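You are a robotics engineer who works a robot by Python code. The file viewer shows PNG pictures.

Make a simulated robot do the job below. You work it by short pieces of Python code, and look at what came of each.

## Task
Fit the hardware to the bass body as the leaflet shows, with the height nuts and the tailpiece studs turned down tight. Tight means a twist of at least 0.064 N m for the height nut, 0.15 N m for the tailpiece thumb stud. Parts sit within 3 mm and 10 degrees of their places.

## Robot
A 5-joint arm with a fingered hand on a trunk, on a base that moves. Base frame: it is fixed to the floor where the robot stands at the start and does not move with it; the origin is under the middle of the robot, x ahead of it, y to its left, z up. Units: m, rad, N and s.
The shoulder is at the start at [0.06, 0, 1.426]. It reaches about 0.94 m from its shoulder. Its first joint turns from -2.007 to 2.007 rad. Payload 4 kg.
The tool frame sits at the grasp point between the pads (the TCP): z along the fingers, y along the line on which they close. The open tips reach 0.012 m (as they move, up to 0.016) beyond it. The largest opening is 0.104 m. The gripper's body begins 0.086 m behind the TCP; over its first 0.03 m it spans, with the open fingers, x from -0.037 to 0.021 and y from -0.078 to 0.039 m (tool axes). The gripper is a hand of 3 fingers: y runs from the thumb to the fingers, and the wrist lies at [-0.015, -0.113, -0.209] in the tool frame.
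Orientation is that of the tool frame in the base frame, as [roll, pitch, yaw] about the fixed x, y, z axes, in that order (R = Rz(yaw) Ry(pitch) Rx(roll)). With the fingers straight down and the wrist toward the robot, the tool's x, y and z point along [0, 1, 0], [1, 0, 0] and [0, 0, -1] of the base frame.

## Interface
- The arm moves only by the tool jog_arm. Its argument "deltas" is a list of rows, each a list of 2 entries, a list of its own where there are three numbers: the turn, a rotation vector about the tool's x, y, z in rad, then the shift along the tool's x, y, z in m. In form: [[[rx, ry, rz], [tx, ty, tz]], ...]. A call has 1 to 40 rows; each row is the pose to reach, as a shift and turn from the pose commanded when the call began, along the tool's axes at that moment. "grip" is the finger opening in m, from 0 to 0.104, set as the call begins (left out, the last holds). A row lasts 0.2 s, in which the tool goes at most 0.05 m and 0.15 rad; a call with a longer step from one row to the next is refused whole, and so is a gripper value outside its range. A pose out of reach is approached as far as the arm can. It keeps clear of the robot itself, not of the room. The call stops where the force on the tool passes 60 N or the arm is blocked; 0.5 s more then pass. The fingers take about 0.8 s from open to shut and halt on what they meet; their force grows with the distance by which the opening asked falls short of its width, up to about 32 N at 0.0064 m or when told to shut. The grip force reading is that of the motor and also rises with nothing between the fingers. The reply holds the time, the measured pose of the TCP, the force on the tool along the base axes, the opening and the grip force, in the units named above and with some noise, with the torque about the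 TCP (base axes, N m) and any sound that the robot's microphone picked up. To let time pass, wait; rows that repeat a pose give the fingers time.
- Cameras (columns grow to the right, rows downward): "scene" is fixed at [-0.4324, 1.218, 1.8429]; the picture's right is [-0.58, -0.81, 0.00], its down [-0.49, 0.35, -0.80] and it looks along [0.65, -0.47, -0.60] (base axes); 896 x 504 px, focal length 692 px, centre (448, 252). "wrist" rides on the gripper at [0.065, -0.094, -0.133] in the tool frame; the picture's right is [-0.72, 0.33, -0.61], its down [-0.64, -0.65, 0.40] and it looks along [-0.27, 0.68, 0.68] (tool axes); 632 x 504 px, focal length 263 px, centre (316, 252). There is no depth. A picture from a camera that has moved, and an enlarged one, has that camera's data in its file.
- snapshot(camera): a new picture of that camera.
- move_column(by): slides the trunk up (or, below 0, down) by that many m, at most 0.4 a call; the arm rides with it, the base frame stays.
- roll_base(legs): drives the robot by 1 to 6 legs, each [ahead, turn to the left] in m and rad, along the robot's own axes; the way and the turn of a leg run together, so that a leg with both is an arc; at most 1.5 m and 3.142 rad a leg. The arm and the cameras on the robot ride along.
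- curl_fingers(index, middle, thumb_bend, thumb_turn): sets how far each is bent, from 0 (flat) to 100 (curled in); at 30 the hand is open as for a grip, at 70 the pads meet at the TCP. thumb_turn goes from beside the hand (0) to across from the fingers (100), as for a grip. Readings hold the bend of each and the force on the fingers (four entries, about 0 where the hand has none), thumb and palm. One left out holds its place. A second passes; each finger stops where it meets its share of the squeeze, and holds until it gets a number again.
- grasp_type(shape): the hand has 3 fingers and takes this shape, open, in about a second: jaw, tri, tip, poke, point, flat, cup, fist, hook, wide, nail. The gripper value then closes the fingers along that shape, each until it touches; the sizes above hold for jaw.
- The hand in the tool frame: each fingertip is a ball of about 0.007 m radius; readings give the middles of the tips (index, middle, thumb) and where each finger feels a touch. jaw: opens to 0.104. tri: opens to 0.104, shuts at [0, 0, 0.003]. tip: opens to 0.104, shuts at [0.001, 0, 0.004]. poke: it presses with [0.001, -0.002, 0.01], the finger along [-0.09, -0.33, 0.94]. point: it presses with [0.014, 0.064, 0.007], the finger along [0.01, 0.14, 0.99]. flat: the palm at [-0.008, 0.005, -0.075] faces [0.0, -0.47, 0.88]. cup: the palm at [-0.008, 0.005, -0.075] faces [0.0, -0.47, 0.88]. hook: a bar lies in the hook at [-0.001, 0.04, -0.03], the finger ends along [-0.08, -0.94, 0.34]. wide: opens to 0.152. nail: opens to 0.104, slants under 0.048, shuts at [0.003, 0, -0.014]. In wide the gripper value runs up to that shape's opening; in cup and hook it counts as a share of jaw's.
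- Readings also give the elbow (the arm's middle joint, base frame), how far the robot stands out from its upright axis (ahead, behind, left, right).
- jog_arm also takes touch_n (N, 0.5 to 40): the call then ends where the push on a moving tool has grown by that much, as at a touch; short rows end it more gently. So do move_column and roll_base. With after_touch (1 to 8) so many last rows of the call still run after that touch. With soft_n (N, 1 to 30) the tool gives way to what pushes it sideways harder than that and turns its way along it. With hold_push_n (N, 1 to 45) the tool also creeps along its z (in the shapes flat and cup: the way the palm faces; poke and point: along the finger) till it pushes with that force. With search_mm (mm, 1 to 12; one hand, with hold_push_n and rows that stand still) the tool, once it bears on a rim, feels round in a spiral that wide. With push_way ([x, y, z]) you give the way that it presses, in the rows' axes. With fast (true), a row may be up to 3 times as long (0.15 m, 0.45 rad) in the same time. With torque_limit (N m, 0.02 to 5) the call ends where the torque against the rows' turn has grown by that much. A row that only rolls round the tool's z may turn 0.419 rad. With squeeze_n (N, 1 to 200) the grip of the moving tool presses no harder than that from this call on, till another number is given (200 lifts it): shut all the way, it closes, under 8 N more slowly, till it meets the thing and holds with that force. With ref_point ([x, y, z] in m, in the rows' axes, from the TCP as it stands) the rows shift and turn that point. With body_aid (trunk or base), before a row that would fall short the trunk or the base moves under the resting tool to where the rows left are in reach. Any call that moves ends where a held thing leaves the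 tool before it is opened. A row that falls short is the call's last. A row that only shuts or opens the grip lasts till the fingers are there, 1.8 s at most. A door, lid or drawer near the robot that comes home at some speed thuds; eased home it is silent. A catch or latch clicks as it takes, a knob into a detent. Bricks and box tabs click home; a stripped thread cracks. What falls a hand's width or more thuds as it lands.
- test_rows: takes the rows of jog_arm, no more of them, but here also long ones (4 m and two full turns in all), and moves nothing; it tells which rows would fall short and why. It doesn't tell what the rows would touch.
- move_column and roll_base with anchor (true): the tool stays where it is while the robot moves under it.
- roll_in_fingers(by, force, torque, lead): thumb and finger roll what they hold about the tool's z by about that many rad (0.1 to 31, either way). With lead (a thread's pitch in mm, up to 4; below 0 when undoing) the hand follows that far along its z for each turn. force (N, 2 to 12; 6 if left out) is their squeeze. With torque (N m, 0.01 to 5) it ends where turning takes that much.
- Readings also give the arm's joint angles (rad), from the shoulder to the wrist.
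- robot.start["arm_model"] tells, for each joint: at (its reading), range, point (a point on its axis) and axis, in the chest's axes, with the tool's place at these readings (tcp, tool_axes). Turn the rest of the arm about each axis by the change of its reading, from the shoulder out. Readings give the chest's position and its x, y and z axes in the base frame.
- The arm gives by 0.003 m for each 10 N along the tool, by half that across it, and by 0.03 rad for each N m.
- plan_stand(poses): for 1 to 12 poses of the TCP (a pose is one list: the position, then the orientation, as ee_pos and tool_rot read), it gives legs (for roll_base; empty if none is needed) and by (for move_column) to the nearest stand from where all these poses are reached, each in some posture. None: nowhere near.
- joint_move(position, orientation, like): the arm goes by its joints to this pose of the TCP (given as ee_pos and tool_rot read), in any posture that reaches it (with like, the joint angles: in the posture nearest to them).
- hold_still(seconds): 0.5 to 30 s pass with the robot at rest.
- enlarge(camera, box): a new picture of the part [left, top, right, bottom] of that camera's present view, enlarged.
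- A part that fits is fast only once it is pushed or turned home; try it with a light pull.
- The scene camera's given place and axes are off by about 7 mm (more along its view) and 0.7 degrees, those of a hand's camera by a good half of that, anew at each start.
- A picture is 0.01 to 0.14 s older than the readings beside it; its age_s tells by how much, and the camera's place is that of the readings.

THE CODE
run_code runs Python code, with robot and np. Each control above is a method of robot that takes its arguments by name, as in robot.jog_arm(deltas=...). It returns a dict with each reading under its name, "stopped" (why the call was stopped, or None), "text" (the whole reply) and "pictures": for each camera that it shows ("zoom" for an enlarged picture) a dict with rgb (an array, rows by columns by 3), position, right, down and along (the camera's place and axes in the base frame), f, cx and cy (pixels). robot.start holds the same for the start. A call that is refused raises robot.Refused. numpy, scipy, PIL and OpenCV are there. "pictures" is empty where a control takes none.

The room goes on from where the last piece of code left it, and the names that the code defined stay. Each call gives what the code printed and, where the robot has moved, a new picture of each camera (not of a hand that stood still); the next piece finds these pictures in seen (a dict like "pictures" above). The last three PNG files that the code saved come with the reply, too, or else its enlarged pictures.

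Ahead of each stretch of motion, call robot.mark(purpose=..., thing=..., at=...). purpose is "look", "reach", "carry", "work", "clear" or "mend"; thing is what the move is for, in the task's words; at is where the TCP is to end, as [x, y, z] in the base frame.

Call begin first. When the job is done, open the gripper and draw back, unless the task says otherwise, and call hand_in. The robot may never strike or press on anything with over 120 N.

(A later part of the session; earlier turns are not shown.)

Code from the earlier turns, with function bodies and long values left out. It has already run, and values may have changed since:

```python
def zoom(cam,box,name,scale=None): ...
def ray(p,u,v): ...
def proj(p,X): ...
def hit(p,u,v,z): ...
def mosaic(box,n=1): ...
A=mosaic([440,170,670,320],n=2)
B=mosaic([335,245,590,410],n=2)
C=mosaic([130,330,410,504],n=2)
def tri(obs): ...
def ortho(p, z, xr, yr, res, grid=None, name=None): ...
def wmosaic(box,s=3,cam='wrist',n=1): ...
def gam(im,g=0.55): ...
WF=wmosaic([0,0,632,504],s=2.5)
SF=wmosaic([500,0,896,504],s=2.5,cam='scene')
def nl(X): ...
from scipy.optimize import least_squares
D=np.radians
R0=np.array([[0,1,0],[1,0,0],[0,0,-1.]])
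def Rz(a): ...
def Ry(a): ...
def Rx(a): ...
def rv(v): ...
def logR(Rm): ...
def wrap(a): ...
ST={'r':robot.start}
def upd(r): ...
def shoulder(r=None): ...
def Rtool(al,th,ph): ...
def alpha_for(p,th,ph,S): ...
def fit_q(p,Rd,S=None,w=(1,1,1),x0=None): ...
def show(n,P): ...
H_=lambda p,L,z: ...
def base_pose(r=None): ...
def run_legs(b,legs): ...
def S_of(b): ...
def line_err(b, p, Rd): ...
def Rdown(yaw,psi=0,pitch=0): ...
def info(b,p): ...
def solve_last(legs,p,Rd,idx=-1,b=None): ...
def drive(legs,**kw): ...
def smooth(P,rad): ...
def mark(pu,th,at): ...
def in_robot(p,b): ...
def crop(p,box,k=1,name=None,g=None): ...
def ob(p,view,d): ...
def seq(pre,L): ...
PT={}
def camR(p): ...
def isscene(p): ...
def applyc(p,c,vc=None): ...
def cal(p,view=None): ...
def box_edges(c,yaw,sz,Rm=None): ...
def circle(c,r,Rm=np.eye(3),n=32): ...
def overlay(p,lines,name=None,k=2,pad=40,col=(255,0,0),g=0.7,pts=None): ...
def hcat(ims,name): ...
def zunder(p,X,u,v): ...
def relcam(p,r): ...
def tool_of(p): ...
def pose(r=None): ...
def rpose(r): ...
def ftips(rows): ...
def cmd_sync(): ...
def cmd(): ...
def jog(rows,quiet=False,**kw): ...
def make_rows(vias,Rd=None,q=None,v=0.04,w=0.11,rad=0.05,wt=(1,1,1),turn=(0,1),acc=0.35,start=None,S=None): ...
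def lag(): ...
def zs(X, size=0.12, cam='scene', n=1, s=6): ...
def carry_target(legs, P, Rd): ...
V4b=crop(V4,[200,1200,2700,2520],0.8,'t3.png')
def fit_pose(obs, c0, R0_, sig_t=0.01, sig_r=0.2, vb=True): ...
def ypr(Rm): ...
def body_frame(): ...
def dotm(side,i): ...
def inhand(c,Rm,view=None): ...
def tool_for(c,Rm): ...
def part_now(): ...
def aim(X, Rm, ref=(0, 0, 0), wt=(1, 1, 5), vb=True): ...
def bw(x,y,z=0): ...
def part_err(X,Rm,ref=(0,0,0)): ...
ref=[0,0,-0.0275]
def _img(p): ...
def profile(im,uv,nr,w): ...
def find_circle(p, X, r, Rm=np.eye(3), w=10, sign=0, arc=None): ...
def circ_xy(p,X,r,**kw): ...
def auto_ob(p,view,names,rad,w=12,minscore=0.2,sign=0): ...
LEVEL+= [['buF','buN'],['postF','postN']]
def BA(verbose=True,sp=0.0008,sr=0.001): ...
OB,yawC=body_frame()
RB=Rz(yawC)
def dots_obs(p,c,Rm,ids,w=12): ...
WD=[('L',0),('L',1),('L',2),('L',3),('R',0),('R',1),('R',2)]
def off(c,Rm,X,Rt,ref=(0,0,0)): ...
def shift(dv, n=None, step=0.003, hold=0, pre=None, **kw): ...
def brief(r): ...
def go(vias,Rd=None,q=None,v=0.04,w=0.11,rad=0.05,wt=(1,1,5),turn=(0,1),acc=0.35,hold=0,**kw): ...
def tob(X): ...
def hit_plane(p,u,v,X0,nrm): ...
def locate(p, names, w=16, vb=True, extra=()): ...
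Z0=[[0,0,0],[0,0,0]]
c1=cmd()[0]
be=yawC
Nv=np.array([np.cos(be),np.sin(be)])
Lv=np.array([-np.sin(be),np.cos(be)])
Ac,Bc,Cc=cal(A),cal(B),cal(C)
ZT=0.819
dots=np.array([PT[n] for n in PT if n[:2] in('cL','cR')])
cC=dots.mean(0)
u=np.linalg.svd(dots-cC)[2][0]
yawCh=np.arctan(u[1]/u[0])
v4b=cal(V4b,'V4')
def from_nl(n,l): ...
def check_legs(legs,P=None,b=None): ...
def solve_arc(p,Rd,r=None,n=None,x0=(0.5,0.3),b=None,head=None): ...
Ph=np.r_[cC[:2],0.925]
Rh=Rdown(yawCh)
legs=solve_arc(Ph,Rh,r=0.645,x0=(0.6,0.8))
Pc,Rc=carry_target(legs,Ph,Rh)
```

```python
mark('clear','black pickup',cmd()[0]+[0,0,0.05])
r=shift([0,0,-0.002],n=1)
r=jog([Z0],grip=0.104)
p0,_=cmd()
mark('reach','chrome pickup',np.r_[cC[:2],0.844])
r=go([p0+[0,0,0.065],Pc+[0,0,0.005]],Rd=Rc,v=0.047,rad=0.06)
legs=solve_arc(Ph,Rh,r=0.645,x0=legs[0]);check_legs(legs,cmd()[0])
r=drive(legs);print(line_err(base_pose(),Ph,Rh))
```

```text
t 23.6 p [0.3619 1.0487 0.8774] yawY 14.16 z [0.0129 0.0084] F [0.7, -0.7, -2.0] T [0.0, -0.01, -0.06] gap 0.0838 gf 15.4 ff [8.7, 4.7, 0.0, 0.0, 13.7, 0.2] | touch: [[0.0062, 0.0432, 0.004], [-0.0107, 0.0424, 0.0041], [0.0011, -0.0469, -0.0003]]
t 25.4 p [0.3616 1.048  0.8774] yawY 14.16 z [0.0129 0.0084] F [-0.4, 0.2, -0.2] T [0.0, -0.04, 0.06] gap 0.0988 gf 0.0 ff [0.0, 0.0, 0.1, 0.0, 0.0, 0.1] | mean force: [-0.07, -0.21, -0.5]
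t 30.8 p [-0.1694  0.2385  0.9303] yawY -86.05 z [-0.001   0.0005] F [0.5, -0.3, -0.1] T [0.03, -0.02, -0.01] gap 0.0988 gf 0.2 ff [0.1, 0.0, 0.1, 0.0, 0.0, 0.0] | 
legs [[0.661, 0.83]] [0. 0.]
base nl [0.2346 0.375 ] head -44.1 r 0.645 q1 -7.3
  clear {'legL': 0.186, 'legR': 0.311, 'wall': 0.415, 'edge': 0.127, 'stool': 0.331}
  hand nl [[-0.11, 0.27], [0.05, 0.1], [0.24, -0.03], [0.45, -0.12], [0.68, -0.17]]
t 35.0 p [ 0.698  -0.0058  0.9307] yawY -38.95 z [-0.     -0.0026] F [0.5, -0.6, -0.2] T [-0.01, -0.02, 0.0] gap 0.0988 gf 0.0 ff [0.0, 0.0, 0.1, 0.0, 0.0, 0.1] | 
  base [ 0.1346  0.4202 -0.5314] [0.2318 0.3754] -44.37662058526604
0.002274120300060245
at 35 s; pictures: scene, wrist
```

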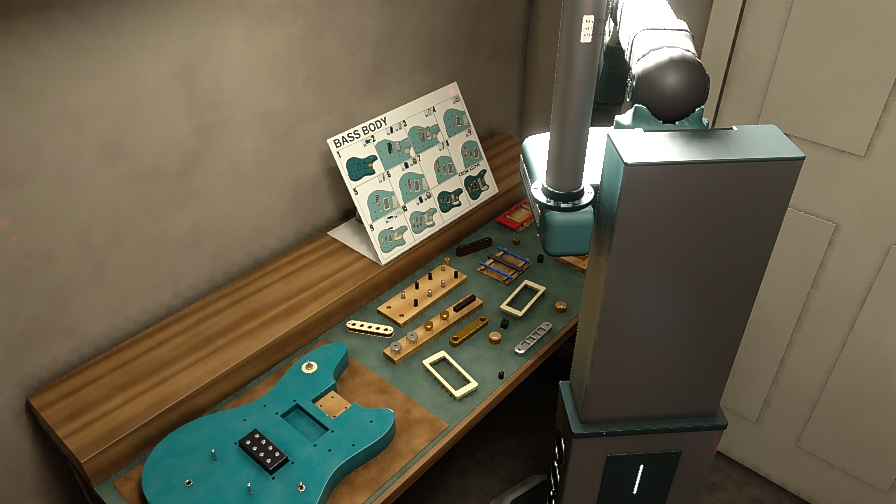

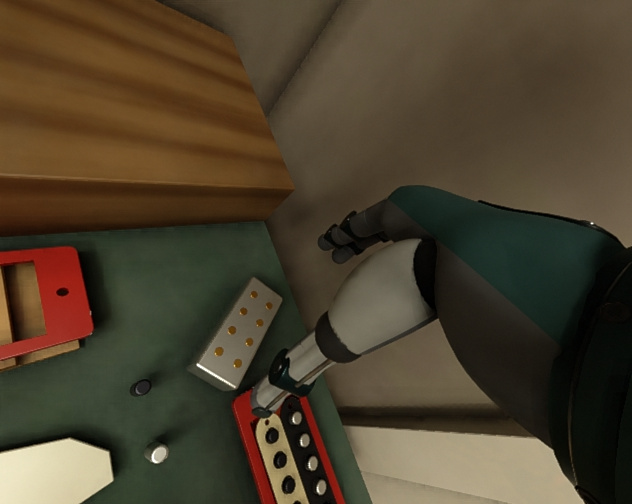

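```python
print(ST['r']['fingertips'],ST['r']['bend'],cmd()[0])
V8=wmosaic([0,240,330,504],s=5)
c8=cal(V8)
ids=[(s_,i) for s_ in 'LR' for i in range(4)]
o=dots_obs(c8,cC,Rz(yawCh),ids,w=20)
c,Rm=fit_pose(o,cC,Rz(yawCh),sig_t=0.002,sig_r=0.01);print(c,ypr(Rm),cC)
crop(V8,[0,0,9999,9999],1,'t1.png',g=0.7);
S8=zs(OB,0.2);c_,Rm_=fit_pose(dots_obs(cal(S8),bw(0,0,14.3),RB,ids),bw(0,0,14.3),RB,sig_t=0.0005,sig_r=0.01);off(c_,Rm_,OB,RB)
```

```text
[[0.0062, 0.0583, 0.0025], [-0.0108, 0.0591, 0.0043], [-0.0002, -0.0587, 0.0014]] [31.0, 30.0, 11.0, 97.0] [ 0.6983 -0.0044  0.9299]
res [ 0.2  0.3 -0.   0.2 -0.  -0.1 -0.1 -0.2  0.  -0.1 -0.3 -0.   0.1  0.1  0.1 -0.2] sd [0.12 0.36 0.75 8.03 7.91 3.1 ]
[ 0.6988 -0.0003  0.848 ] [-38.36  -0.1    0.03] [ 0.7016 -0.0015  0.8468]
res [ 0.2 -0.1 -0.  -0.1  0.  -0.   0.1 -0.2 -0.1 -0.1 -0.  -0.1  0.  -0.1 -0.2 -0. ] sd [0.37 0.12 0.44 8.61 6.21 4.18]
off mm (body axes) [-0.38  0.45 13.86] deg [ 0.01 -0.03  0.03]
at 35 s; pictures: scene, wrist, t1.png
```

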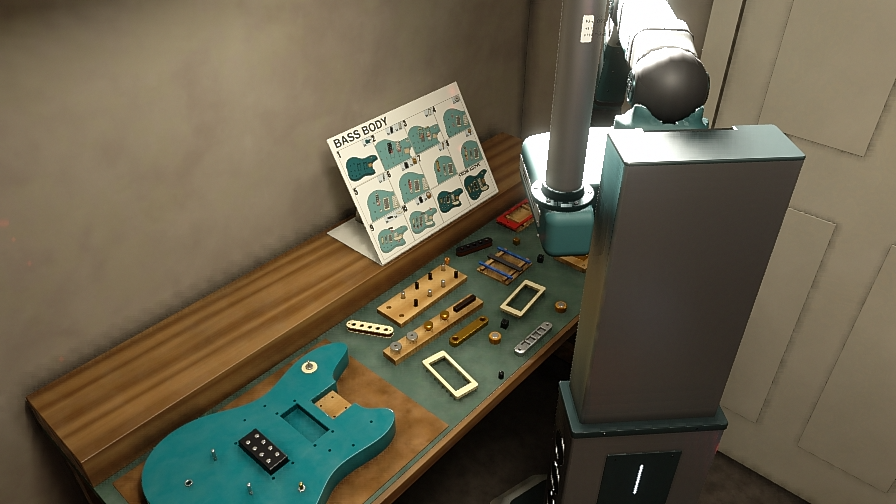

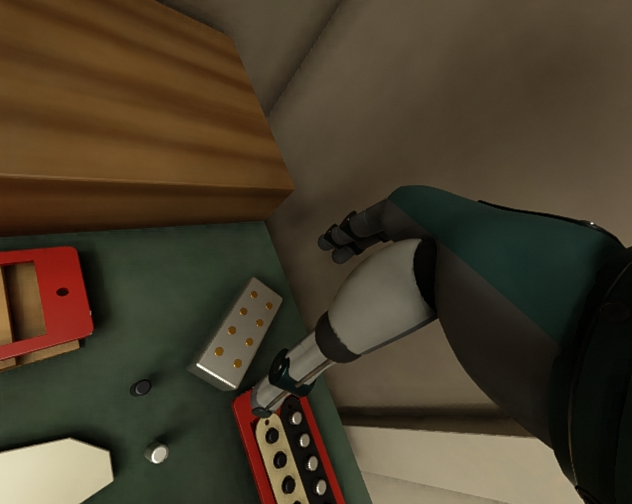

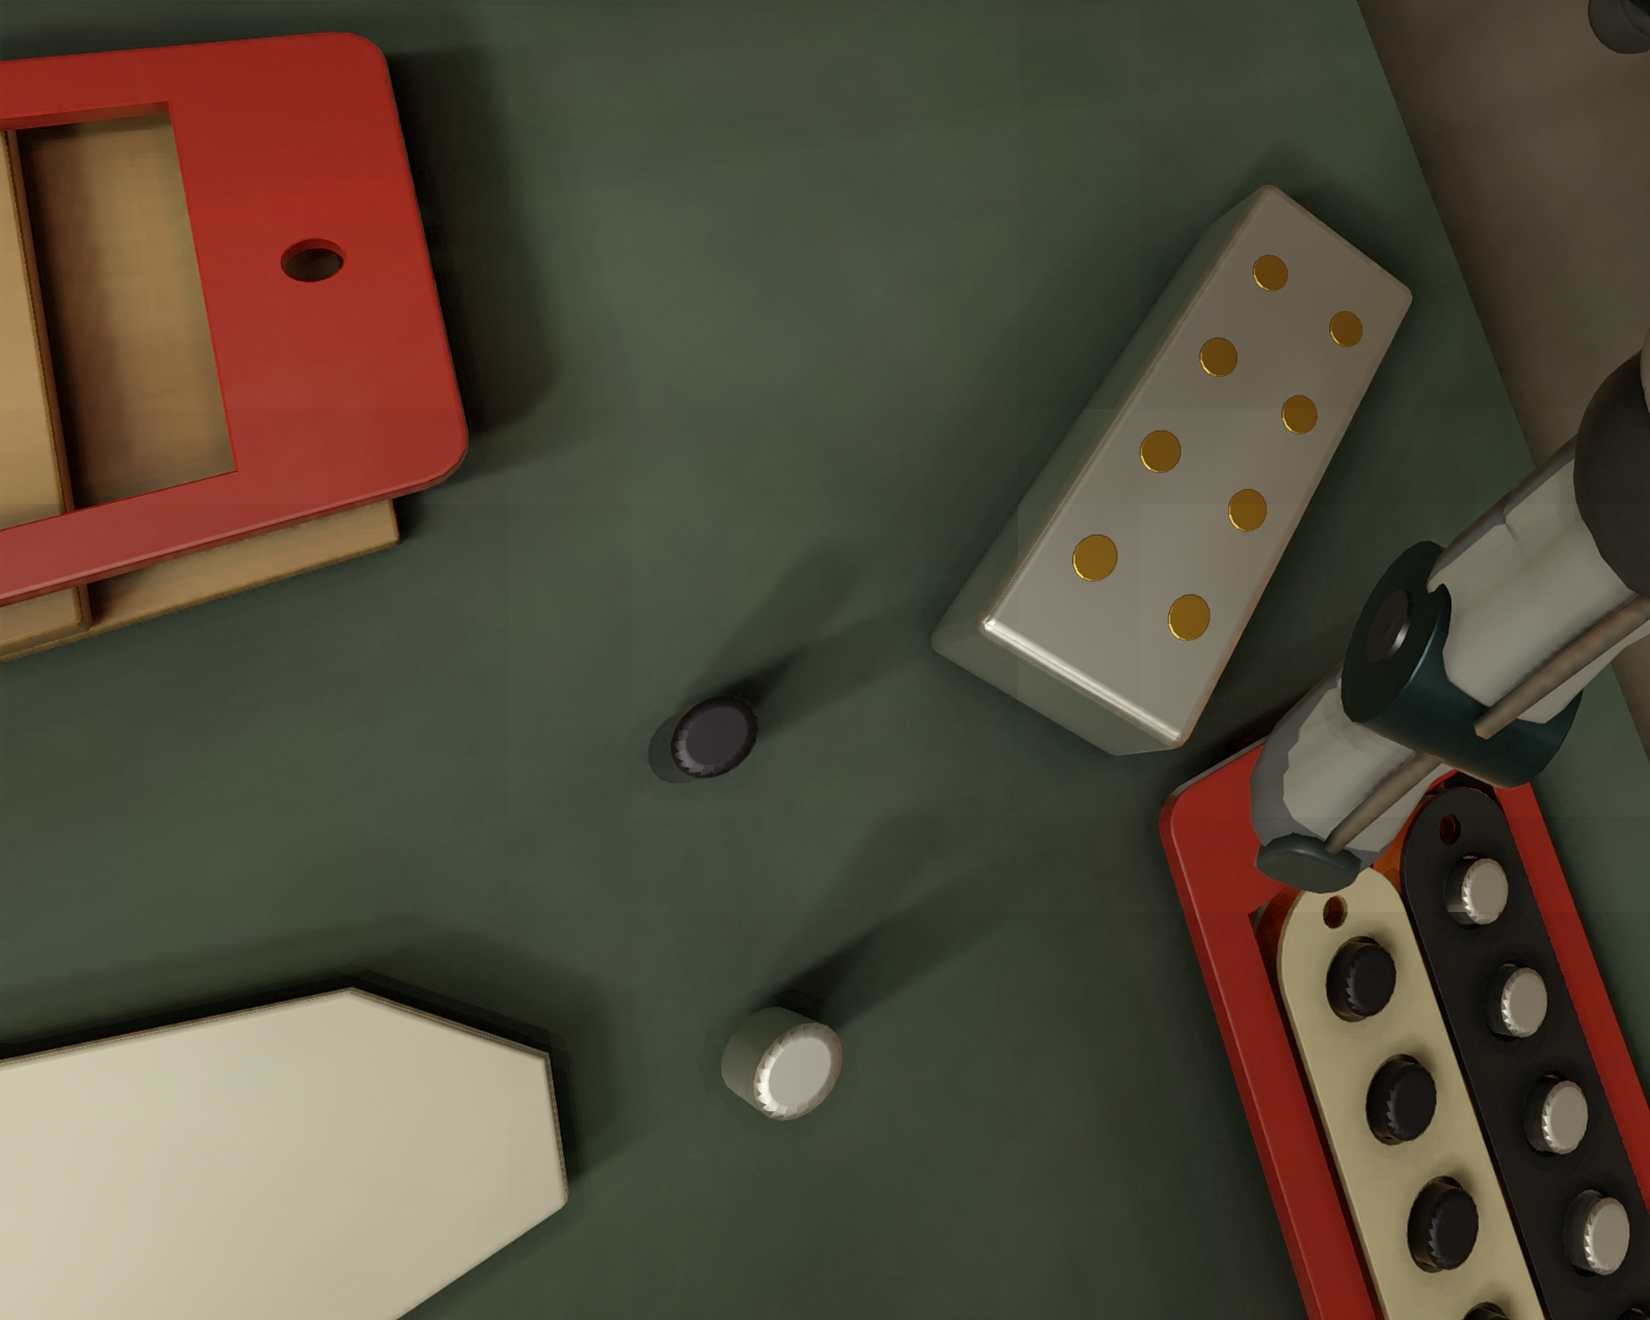

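```python
ob(V8,'V8',{'c%s%d'%(s_,3-i):(u,v) for (s_,i),(_,m,u,v) in zip(ids,o)})
ob(V8,'V8',{'rh2':(313,260),'pinS':(799,1071),'pinB':(718,734)});ob(A,'S',{'pinS':(830,241),'pinB':(753,208)});ob(V4b,'V4',{'pinS':(1782,858),'pinB':(1769,726)})
sd=BA()
ZB=float(np.mean([PT[n][2] for n in LEVEL[0]]));OB,yawC=body_frame();RB=Rz(yawC);print(OB,np.degrees(yawC))
dots=np.array([PT[n] for n in PT if n[:2] in('cL','cR')]);cC=dots.mean(0);u=np.linalg.svd(dots-cC)[2][0];yawCh=np.arctan(u[1]/u[0]);print(cC,np.degrees(yawCh))
tg=np.r_[cC[:2],0.8445]+Rz(yawCh)@[0.0005,0.001,0]
mark('reach','chrome pickup',tg)
r=go([tg+[0,0,0.05],tg],Rd=Rdown(yawCh),v=0.025,rad=0.03,grip=0.104,squeeze_n=200)
print(r['fingertips'],r['bend'])
```

```text
rms 0.5807141456960797
S [  2.8585  -3.6748   4.2048   4.8005 -12.7123  -9.1525] [1.4483 1.3713 1.4139 0.8657 0.9393 0.8141]
W [ 0.7472  1.0928  1.8896 -0.7416  1.424   2.4403] [0.3439 0.3594 0.5966 0.87   0.8115 0.8407]
V0 [-0.1475 -0.1557  0.772  -0.4808 -0.4083 -0.2911]
V1 [-0.1761  0.3893  0.305  -0.9552  1.1287  0.6592]
V2 [-0.4242  0.4115 -0.2617  0.2119 -0.7251  0.7459]
V4 [-0.8698  0.1135 -0.5628 -0.0791 -0.174  -2.197 ]
V5 [ 0.1476 -0.6523 -0.3173  1.3669  0.1225  1.1531]
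V6 [ 0.3116  0.2931  0.8934  0.5357  0.1053 -1.2501]
V8 [ 1.3144 -0.375  -0.7497 -0.1079 -0.1897  0.7029]
[('S', 'r2NR', [1.2, -3.5]), ('S', 'r1NL', [-0.2, -3.5]), ('V1', 'r2NL', [-3.8, -0.9]), ('V1', 'r2FR', [0.3, 2.9])]
body res mm [-0.05  0.06  0.29 -0.12 -0.01  0.01  0.02 -0.02 -0.25  0.11 -0.05  0.02  0.02 -0.03  0.04 -0.02]
[0.3618 1.0476 0.864 ] 13.900112411231921
[ 0.7004 -0.0007  0.8471] -38.43696985884895
t 36.6 p [ 0.7013 -0.0005  0.8446] yawY -38.38 z [ 0.0006 -0.0018] F [-0.9, 0.5, -0.4] T [0.0, -0.06, -0.01] gap 0.0988 gf 0.0 ff [0.0, 0.0, 0.0, 0.0, 0.0, 0.1] | 
[[0.0062, 0.0583, 0.0025], [-0.0108, 0.0591, 0.0043], [-0.0002, -0.0587, 0.0014]] [31.0, 30.0, 11.0, 97.0]
at 37 s; pictures: scene, wrist
```

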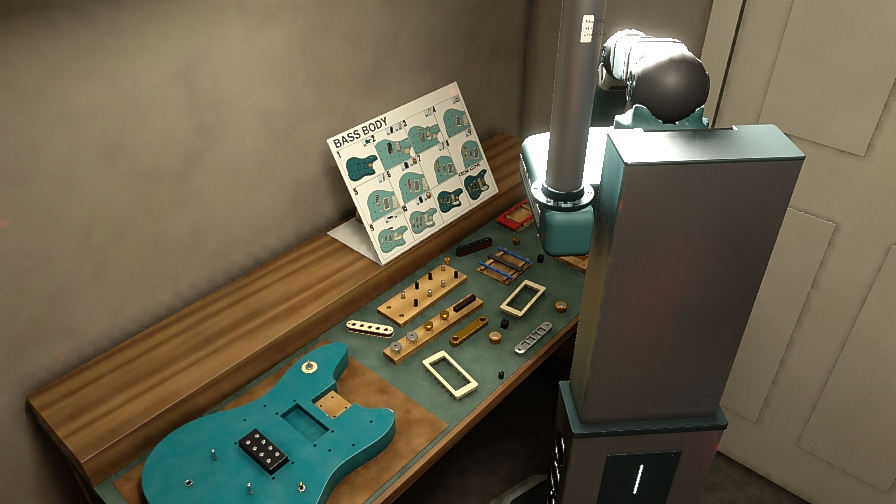

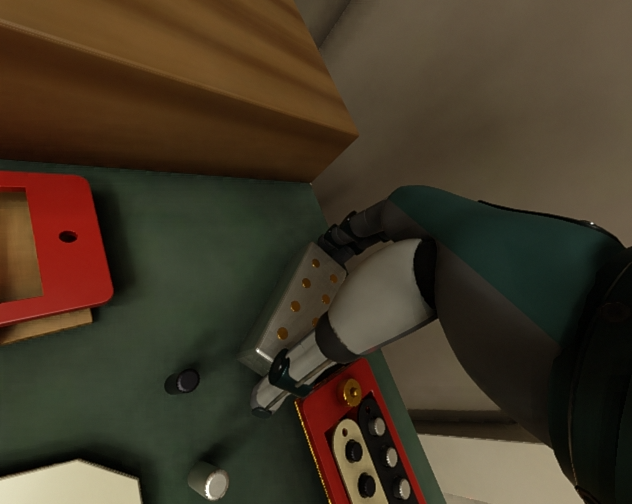

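```python
r=jog([Z0],grip=0.0,squeeze_n=15);print(r['fingertips'],r['bend'])
Ph=bw(0,-88,61);Rh=Rdown(yawC)
legs=solve_arc(Ph,Rh,n=0.02,x0=(-0.6,-0.7))
Pc,Rc=carry_target(legs,Ph,Rh);print(Pc,nl(Pc));check_legs(legs,Pc)
```

```text
t 37.5 p [ 0.7016 -0.0007  0.8448] yawY -38.38 z [ 0.0022 -0.003 ] F [0.6, -1.1, -0.7] T [0.01, 0.01, 0.0] gap 0.0908 gf 8.3 ff [0.0, 0.8, 0.0, 0.0, 0.3, 0.1] | mean force: [-0.09, 0.09, 0.14] / touch: [-, [-0.0103, 0.0437, 0.0045], [-0.0002, -0.0466, -0.0046]]
[[0.0064, 0.0511, 0.0037], [-0.011, 0.0502, 0.0037], [-0.0002, -0.0552, 0.0031]] [36.0, 37.0, 33.0, 99.0]
legs [[-0.569, -0.807]] [ 0. -0.]
base nl [0.02  0.887] head -90.6 r 0.584 q1 92.1
[0.4644 0.9037 0.925 ] [0.6683 0.7653]
  clear {'legL': 0.189, 'legR': 0.312, 'wall': 0.415, 'edge': 0.128, 'stool': 0.371}
  hand nl [[0.67, 0.77], [0.65, 0.78], [0.63, 0.8], [0.61, 0.82], [0.6, 0.84]]
at 37 s; pictures: scene, wrist
```

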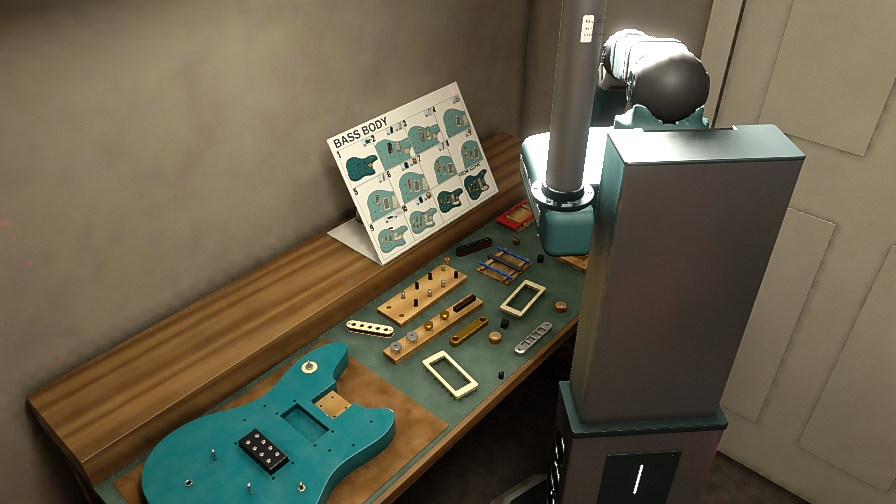

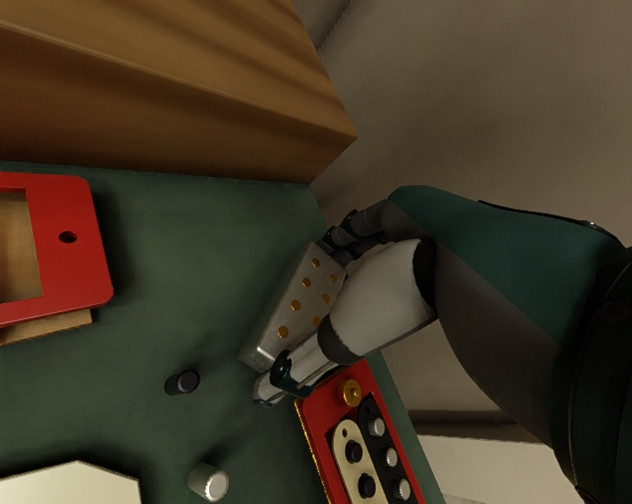

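```python
r=jog([Z0]*3);print(r['fingertips'],r['bend'])
```

```text
t 38.2 p [ 0.7017 -0.0009  0.8447] yawY -38.38 z [ 0.0006 -0.0018] F [0.3, -0.6, 0.7] T [0.02, 0.03, 0.0] gap 0.0898 gf 15.1 ff [9.9, 3.9, 0.0, 0.0, 13.7, 0.1] | mean force: [-0.43, 0.05, 0.25] / touch: [[0.0061, 0.0443, 0.0019], [-0.0113, 0.044, 0.0044], [0.0002, -0.0459, -0.0036]]
[[0.0059, 0.0487, 0.0041], [-0.0116, 0.0491, 0.0041], [-0.0003, -0.0519, 0.0036]] [38.0, 38.0, 34.0, 98.0]
at 38 s; pictures: scene, wrist
```

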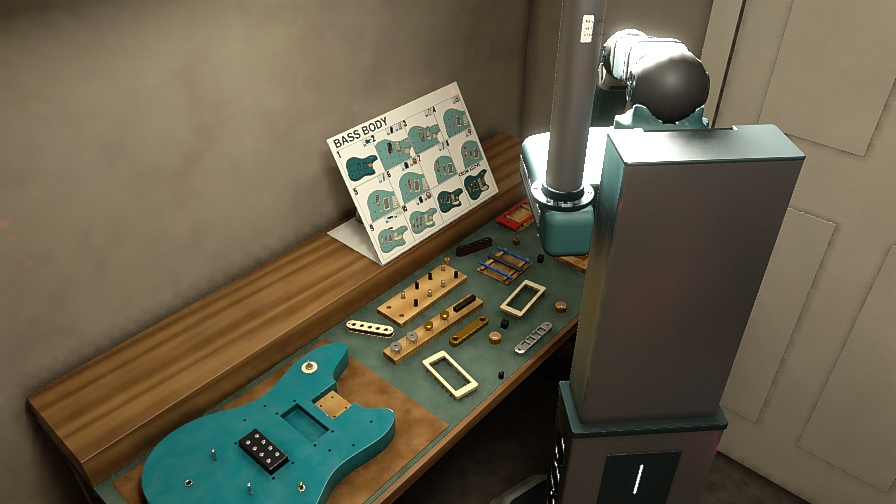

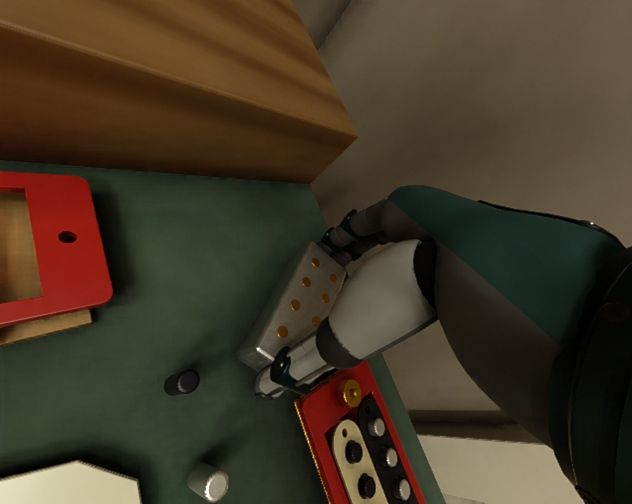

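```python
mark('carry','chrome pickup',bw(0,-88,12))
p0,_=cmd()
r=go([p0+[0,0,0.085],np.r_[from_nl(0.62,0.3),0.935],Pc],Rd=Rc,v=0.042,w=0.12,rad=0.08,acc=0.25)
assert not r['stopped'] and r['finger_gap']>0.08
legs=solve_arc(Ph,Rh,n=0.02,x0=legs[0]);r=drive(legs);print(line_err(base_pose(),Ph,Rh))
pose();V9=wmosaic([40,110,420,504],s=5);crop(V9,[0,0,9999,9999],0.8,'t1.png',g=0.7);
```

```text
t 44.2 p [0.4646 0.903  0.9249] yawY 60.46 z [-0.0006 -0.0072] F [-0.8, 0.1, -2.8] T [-0.02, -0.02, 0.03] gap 0.0882 gf 14.5 ff [9.6, 3.5, 0.1, 0.1, 13.0, 0.1] | touch: [[0.0066, 0.0444, 0.0027], [-0.0104, 0.044, 0.004], [0.0001, -0.0462, -0.0039]]
legs [[-0.57, -0.806]] [0. 0.]
base nl [0.02  0.887] head -90.5 r 0.584 q1 92.0
t 47.6 p [0.3801 0.9638 0.9255] yawY 14.05 z [-0.0023 -0.0016] F [0.3, -0.2, -1.1] T [0.01, 0.04, -0.01] gap 0.0878 gf 14.2 ff [9.7, 3.5, 0.0, 0.0, 13.0, 0.0] | touch: [[0.0061, 0.0438, 0.0035], [-0.0112, 0.0442, 0.004], [-0.0004, -0.0455, -0.0043]]
  base [-0.1951  0.8654 -1.3365] [0.019  0.8869] -90.50549690545941
5.793594271311098e-05
at 48 s; pictures: scene, wrist, t1.png
```

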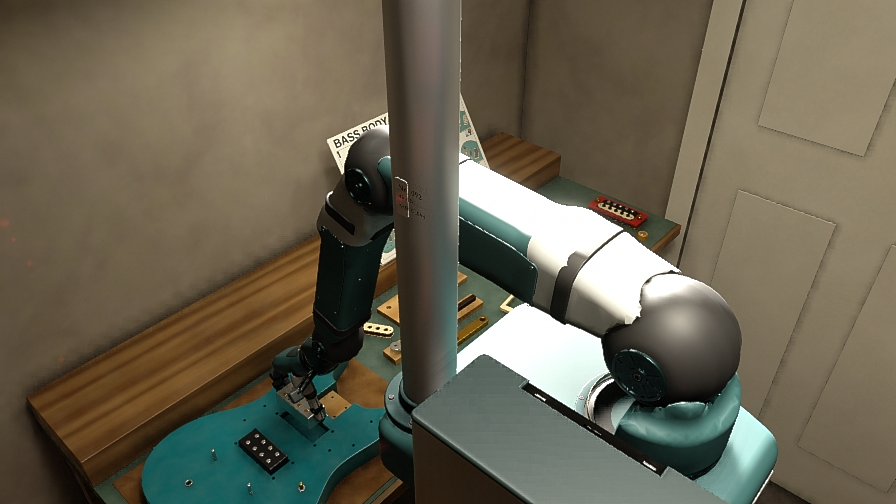

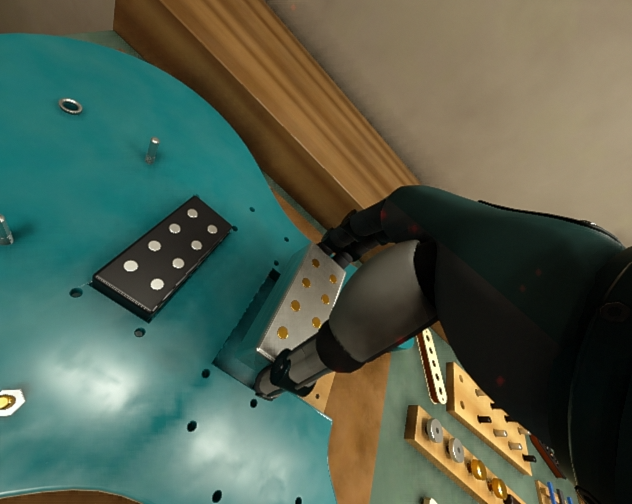

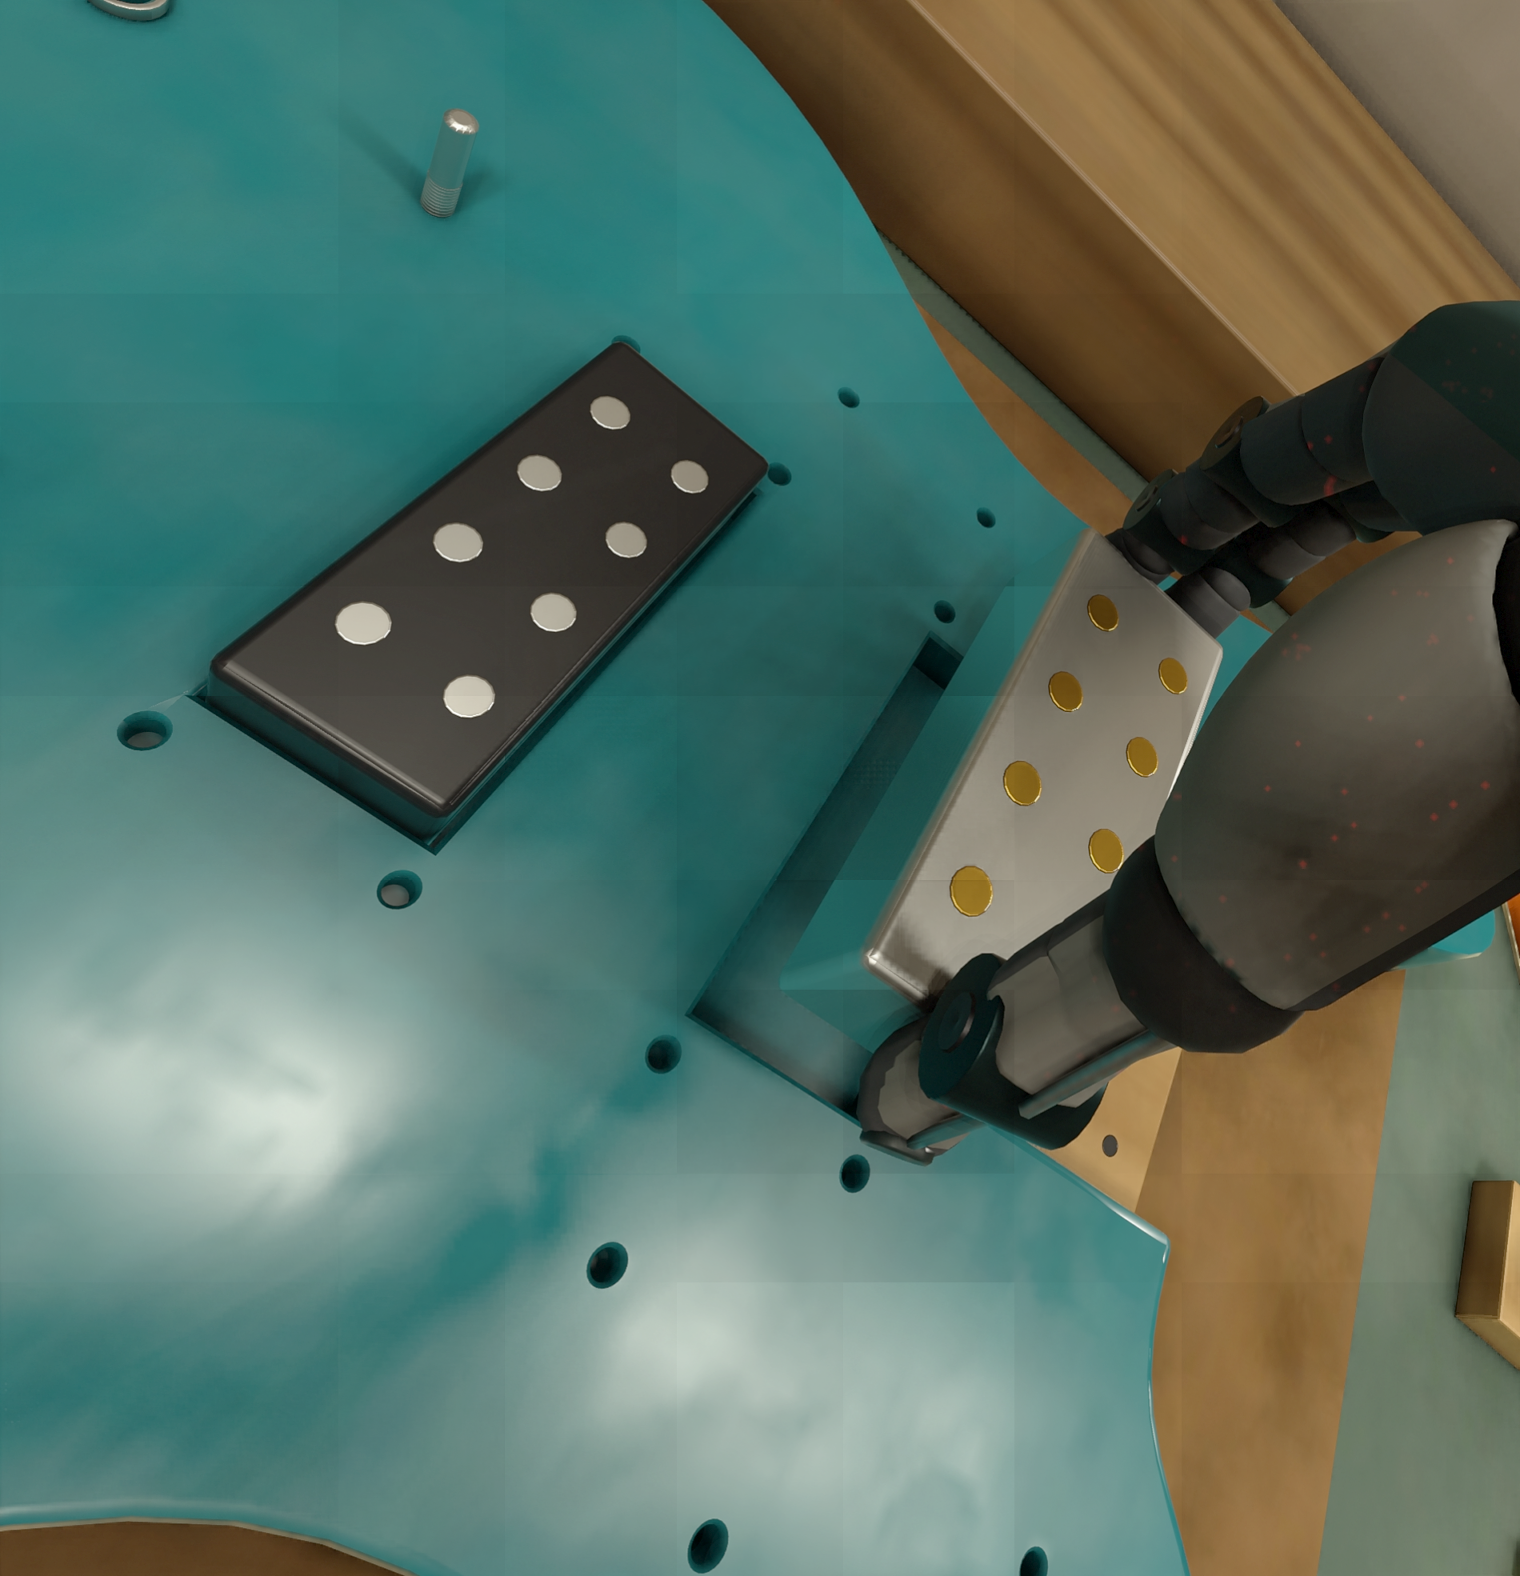

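```python
v9=locate(V9,['hB_NL','hB_NR','hN_NL','hN_NR','hN_FL','th1','th2','pg1','pg2'])
S9=zs(bw(0,-88,40),0.2)
pp,RR_=cmd();c0=pp+RR_@[-0.001,-0.001,-0.0035];Rm0=RR_@R0.T
o=dots_obs(v9,c0,Rm0,WD,w=25)
c,Rm=fit_pose(o,c0,Rm0)
def inhand(c,Rm):
    pp,RR_=cmd();ST['ih']=(RR_.T@(c-pp),RR_.T@Rm);print('in hand mm',np.round(ST['ih'][0]*1000,2),np.round(np.degrees(logR(ST['ih'][1]@R0.T)),2));return ST['ih']
def part_now():
    pp,RR_=cmd();t,Q=ST['ih'];return pp+RR_@t,RR_@Q
inhand(c,Rm)
E=box_edges(c+Rm@[0,0,-0.014],0,np.array([0.089,0.038,0.027]),Rm)+[circle(c+Rm@np.array(dotm(*k)),0.003,Rm) for k in ids]
hcat([overlay(cal(S9),E,k=3)],'t1.png')
print(np.round(tob(c),2))
```

```text
locate [ 1.9   0.8   0.66  0.09 -0.07  0.35] res [ 0.5 -0.   0.5 -0.   0.7 -0.4  0.3 -0.6 -0.3 -0.  -0.5 -0.2 -0.5 -0.4 -1.   2.7 -0.2  5.6]
res [-0.2  0.4  0.6 -0.1  0.2 -0.1 -0.5  0.2 -0.6 -0.1  0.5 -0.2 -0.1 -0.1] sd [0.57 0.21 0.72 8.96 7.87 3.33]
in hand mm [-1.62 -0.09 -2.63] [-0.09  1.34  0.08]
[ -1.49 -86.43  63.22]
at 48 s; pictures: scene, wrist, t1.png
```

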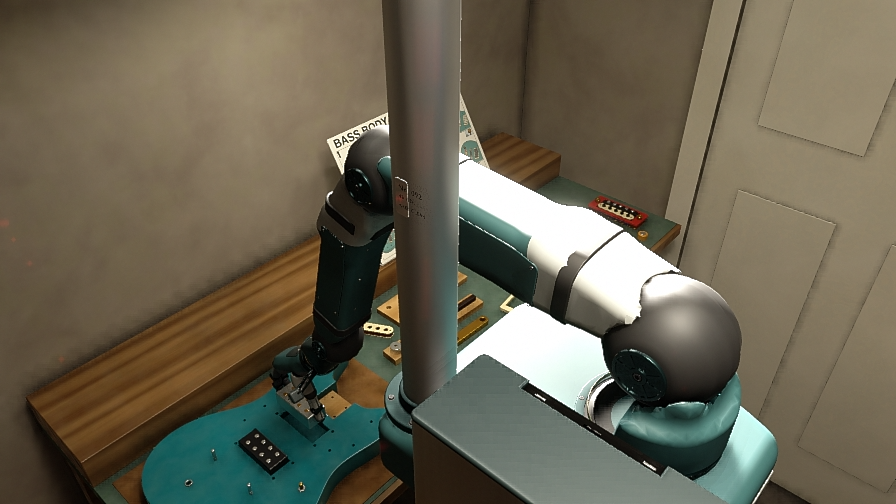

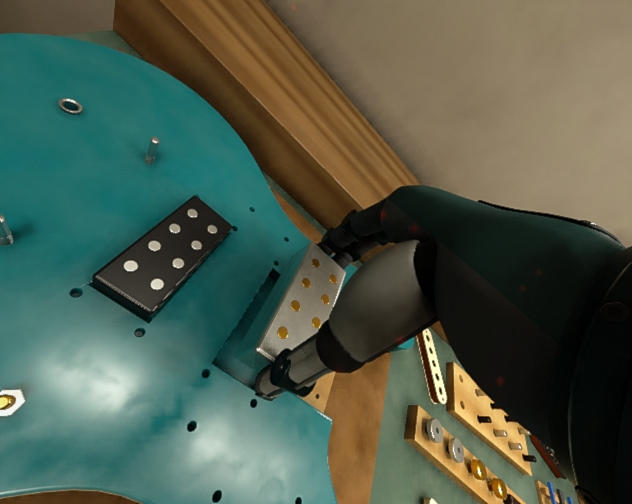

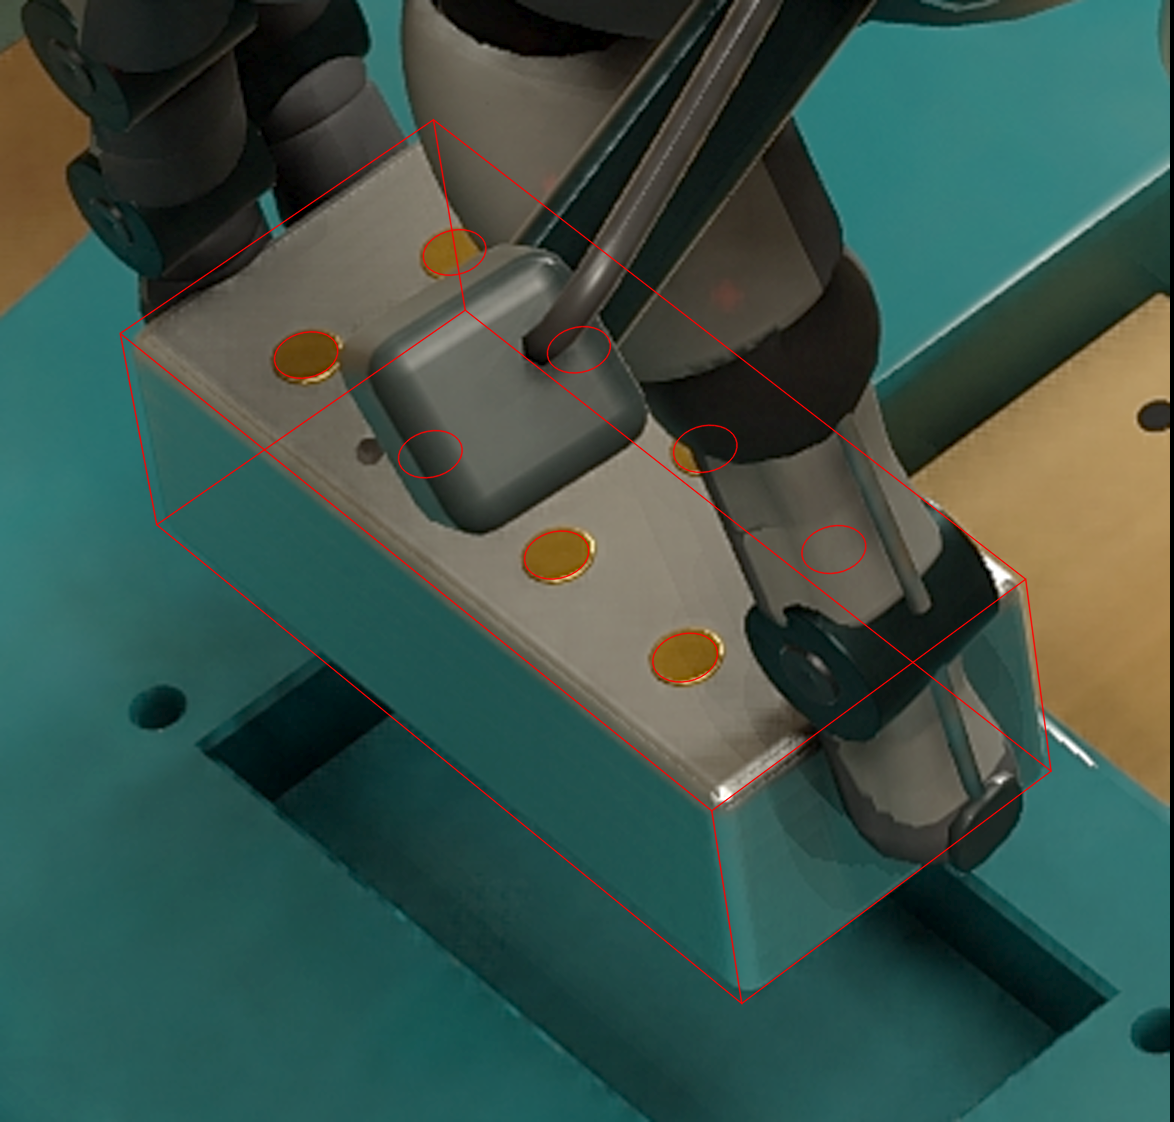

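```python
p,q=aim(bw(0,-88,3),RB,ref)
mark('carry','chrome pickup',p-[0,0,0.0165])
r=go([p+[0,0,0.018],p],q=q,v=0.018,rad=0.015)
r=shift([0,0,-0.02],step=0.003,touch_n=6);print(tob(part_now()[0]))
pose();Vx=wmosaic([40,110,420,450],s=5);vx=locate(Vx,['hB_NL','hB_NR','hN_NL','hN_NR','th1','th2','pg1'])
c,Rm=part_now();c,Rm=fit_pose(dots_obs(vx,c,Rm,WD,w=20),c,Rm);off(c,Rm,bw(0,-88),RB)
```

```text
aim [0.3828 0.9632 0.8919] resid deg [1.29 0.33 0.04]
t 48.8 p [0.3825 0.9629 0.8921] yawY 14.05 z [-0.0042 -0.0062] F [1.3, 0.1, -1.4] T [-0.02, 0.02, 0.0] gap 0.0877 gf 15.3 ff [9.3, 3.7, 0.0, 0.0, 13.0, 0.0] | touch: [[0.0056, 0.0446, 0.003], [-0.0103, 0.0444, 0.0041], [-0.0004, -0.0464, -0.0036]]
t 50.4 p [0.3836 0.9635 0.8842] yawY 14.05 z [ 0.0011 -0.0018] F [-0.1, -0.7, -1.3] T [0.03, 0.03, 0.04] gap 0.0883 gf 15.2 ff [9.5, 3.2, 0.0, 0.0, 12.6, 0.0] STOPPED: stopped in row 5: the force on the tool changed by as much as was asked; the commanded pose now lies on the row's line, as far along as the tool got | touch: [[0.0046, 0.0428, 0.004], [-0.0102, 0.0433, 0.0043], [0.0004, -0.0468, -0.0028]] / stopped in row 5: the force on the tool changed by as much as was asked; the commanded pose now lies on the row's line, as far along as the tool got
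[ -0.2783 -88.8706  23.1785]
  locate [-0.43  0.28  0.01  0.2  -0.15 -0.56] res [ 0.1 -0.  -0.1  0.1 -0.1  0.   0.  -0.   0.3  0.   0.  -0.1 -0.2 -0. ]
res [ 0.3  1.  -0.1 -4.5 -0.3  0.9  0.1  0.3 -0.   0.7 -0.  -0.5  0.1 -0.4] sd [0.66 0.27 0.83 7.68 7.38 3.9 ]
off mm (body axes) [ 0.89 -2.8  21.75] deg [16.32 -0.38 -1.03]
at 50 s; pictures: scene, wrist, 535_zoom.png, 536_zoom.png, 537_zoom.png
```

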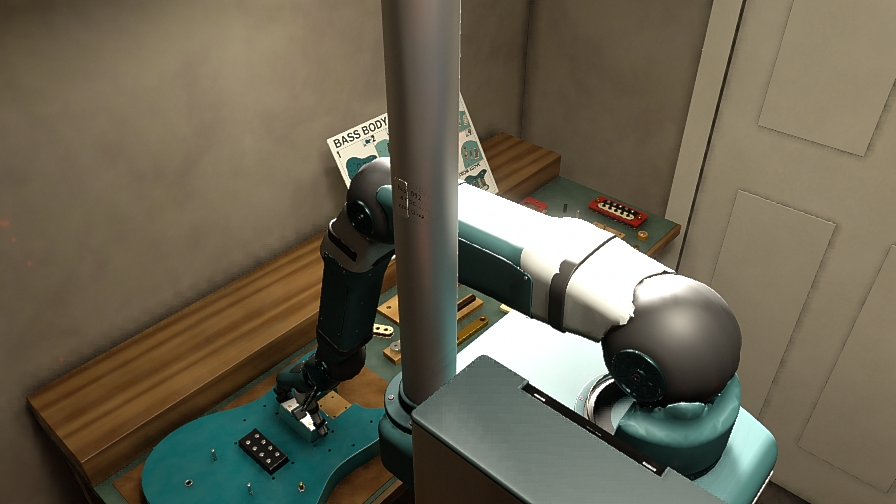

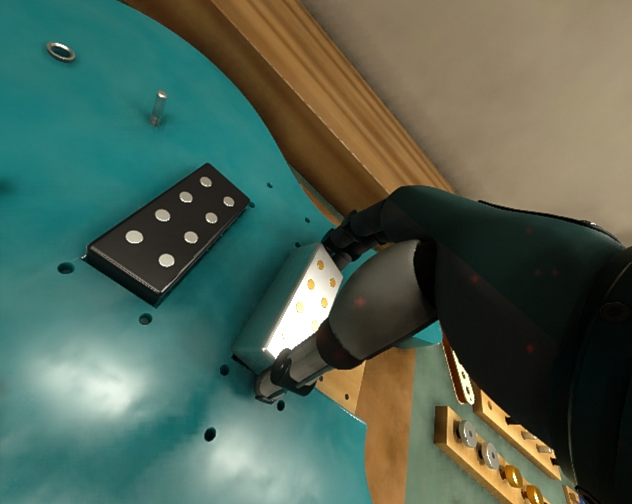

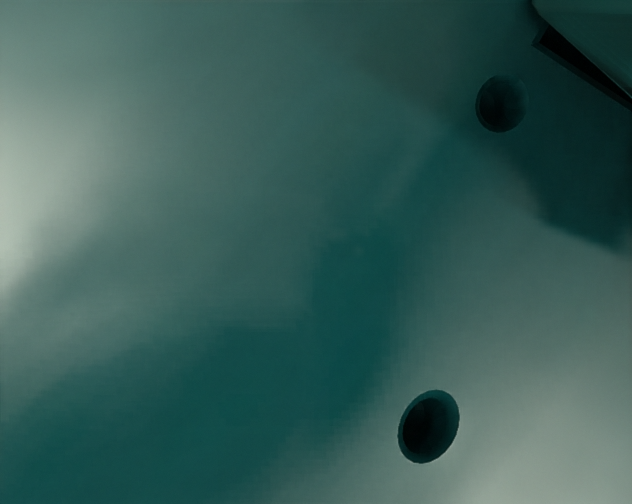

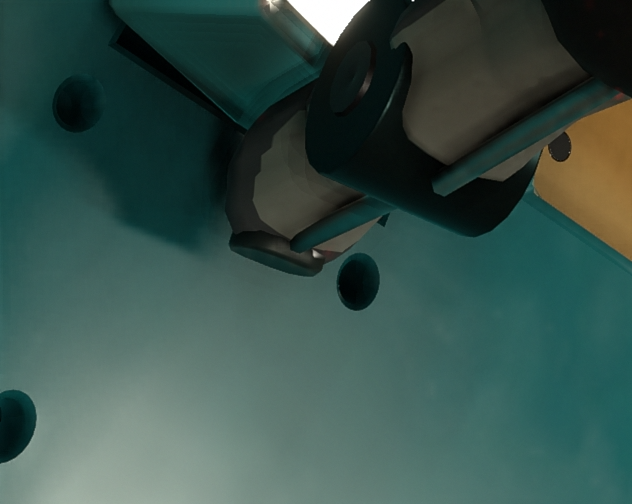

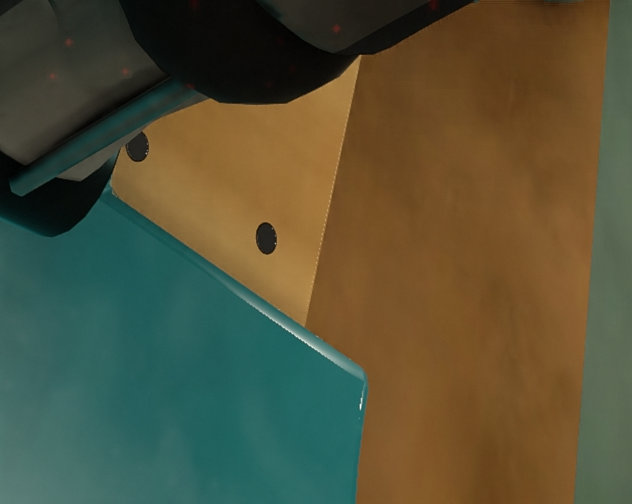

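```python
inhand(c,Rm)
edge=np.array([0,-0.019,-0.0279]);e0=tob(c+Rm@edge);print('low edge',e0)
p0,_=cmd()
dy=(-62-e0[1])/1000;dz=-e0[2]/1000;dx=-e0[0]/1000
pA=p0+RB@[dx,dy,dz]      # low edge touches the strip
pB_=pA+RB@[0,0.0075,-0.0044]
mark('mend','chrome pickup',pB_)
r=go([p0+[0,0,dz+0.005],pA+[0,0,0.005],pA+[0,0,0.001]],v=0.015,rad=0.006)
r=go([pA+RB@[0,0.001,-0.003],pB_+[0,0,-0.003]],v=0.002,rad=0.003,acc=1,hold=2)
pose();Vx=wmosaic([40,110,420,450],s=5);vx=locate(Vx,['hB_NL','hB_NR','hN_NL','hN_NR','th1','th2','pg1'])
c=bw(0,-43,28);Rm=RB;c,Rm=fit_pose(dots_obs(vx,c,Rm,WD,w=30),c,Rm);off(c,Rm,bw(0,0),RB)
crop(Vx,[700,500,1900,1700],0.8,'t1.png',g=0.7);
```

```text
in hand mm [-3.55  1.08 -1.2 ] [-0.49 16.34  1.1 ]
low edge [   0.829  -101.1988  -10.3648]
t 51.9 p [0.3729 1.0008 0.8945] yawY 17.89 z [-0.0047 -0.0036] F [0.1, 0.1, -1.5] T [0.03, -0.01, -0.02] gap 0.0886 gf 15.3 ff [9.6, 3.3, 0.0, 0.0, 12.7, 0.0] | touch: [[0.004, 0.0439, 0.0045], [-0.0105, 0.043, 0.0035], [0.0002, -0.0466, -0.0039]]
t 53.6 p [0.3719 1.0068 0.8885] yawY 18.35 z [-0.0031 -0.0052] F [-0.9, 1.0, 2.4] T [-0.04, 0.01, -0.02] gap 0.0876 gf 15.1 ff [8.4, 3.0, 0.0, 0.0, 12.5, 0.0] | mean force: [-0.75, 1.07, 3.38] / touch: [[0.0063, 0.0434, 0.004], [-0.0109, 0.0428, 0.0036], [0.0, -0.0474, -0.0034]]
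  miss th2
  miss pg1
  locate [ 1.    0.    0.43  0.   -0.05 -0.99] res [ 0.1 -0.3  0.1 -0.3 -0.2  0.1  0.1  0.3 -0.   0.2]
res [ 0.4  0.1  0.1  0.2 -0.3  0.1 -0.1 -0.4 -0.8 -0.2  0.3 -0.7  0.2  0.7] sd [0.59 0.18 0.73 8.93 8.15 3.39]
off mm (body axes) [ -0.58 -42.98  28.07] deg [ 1.96 -0.48  3.96]
at 54 s; pictures: scene, wrist, t1.png
```

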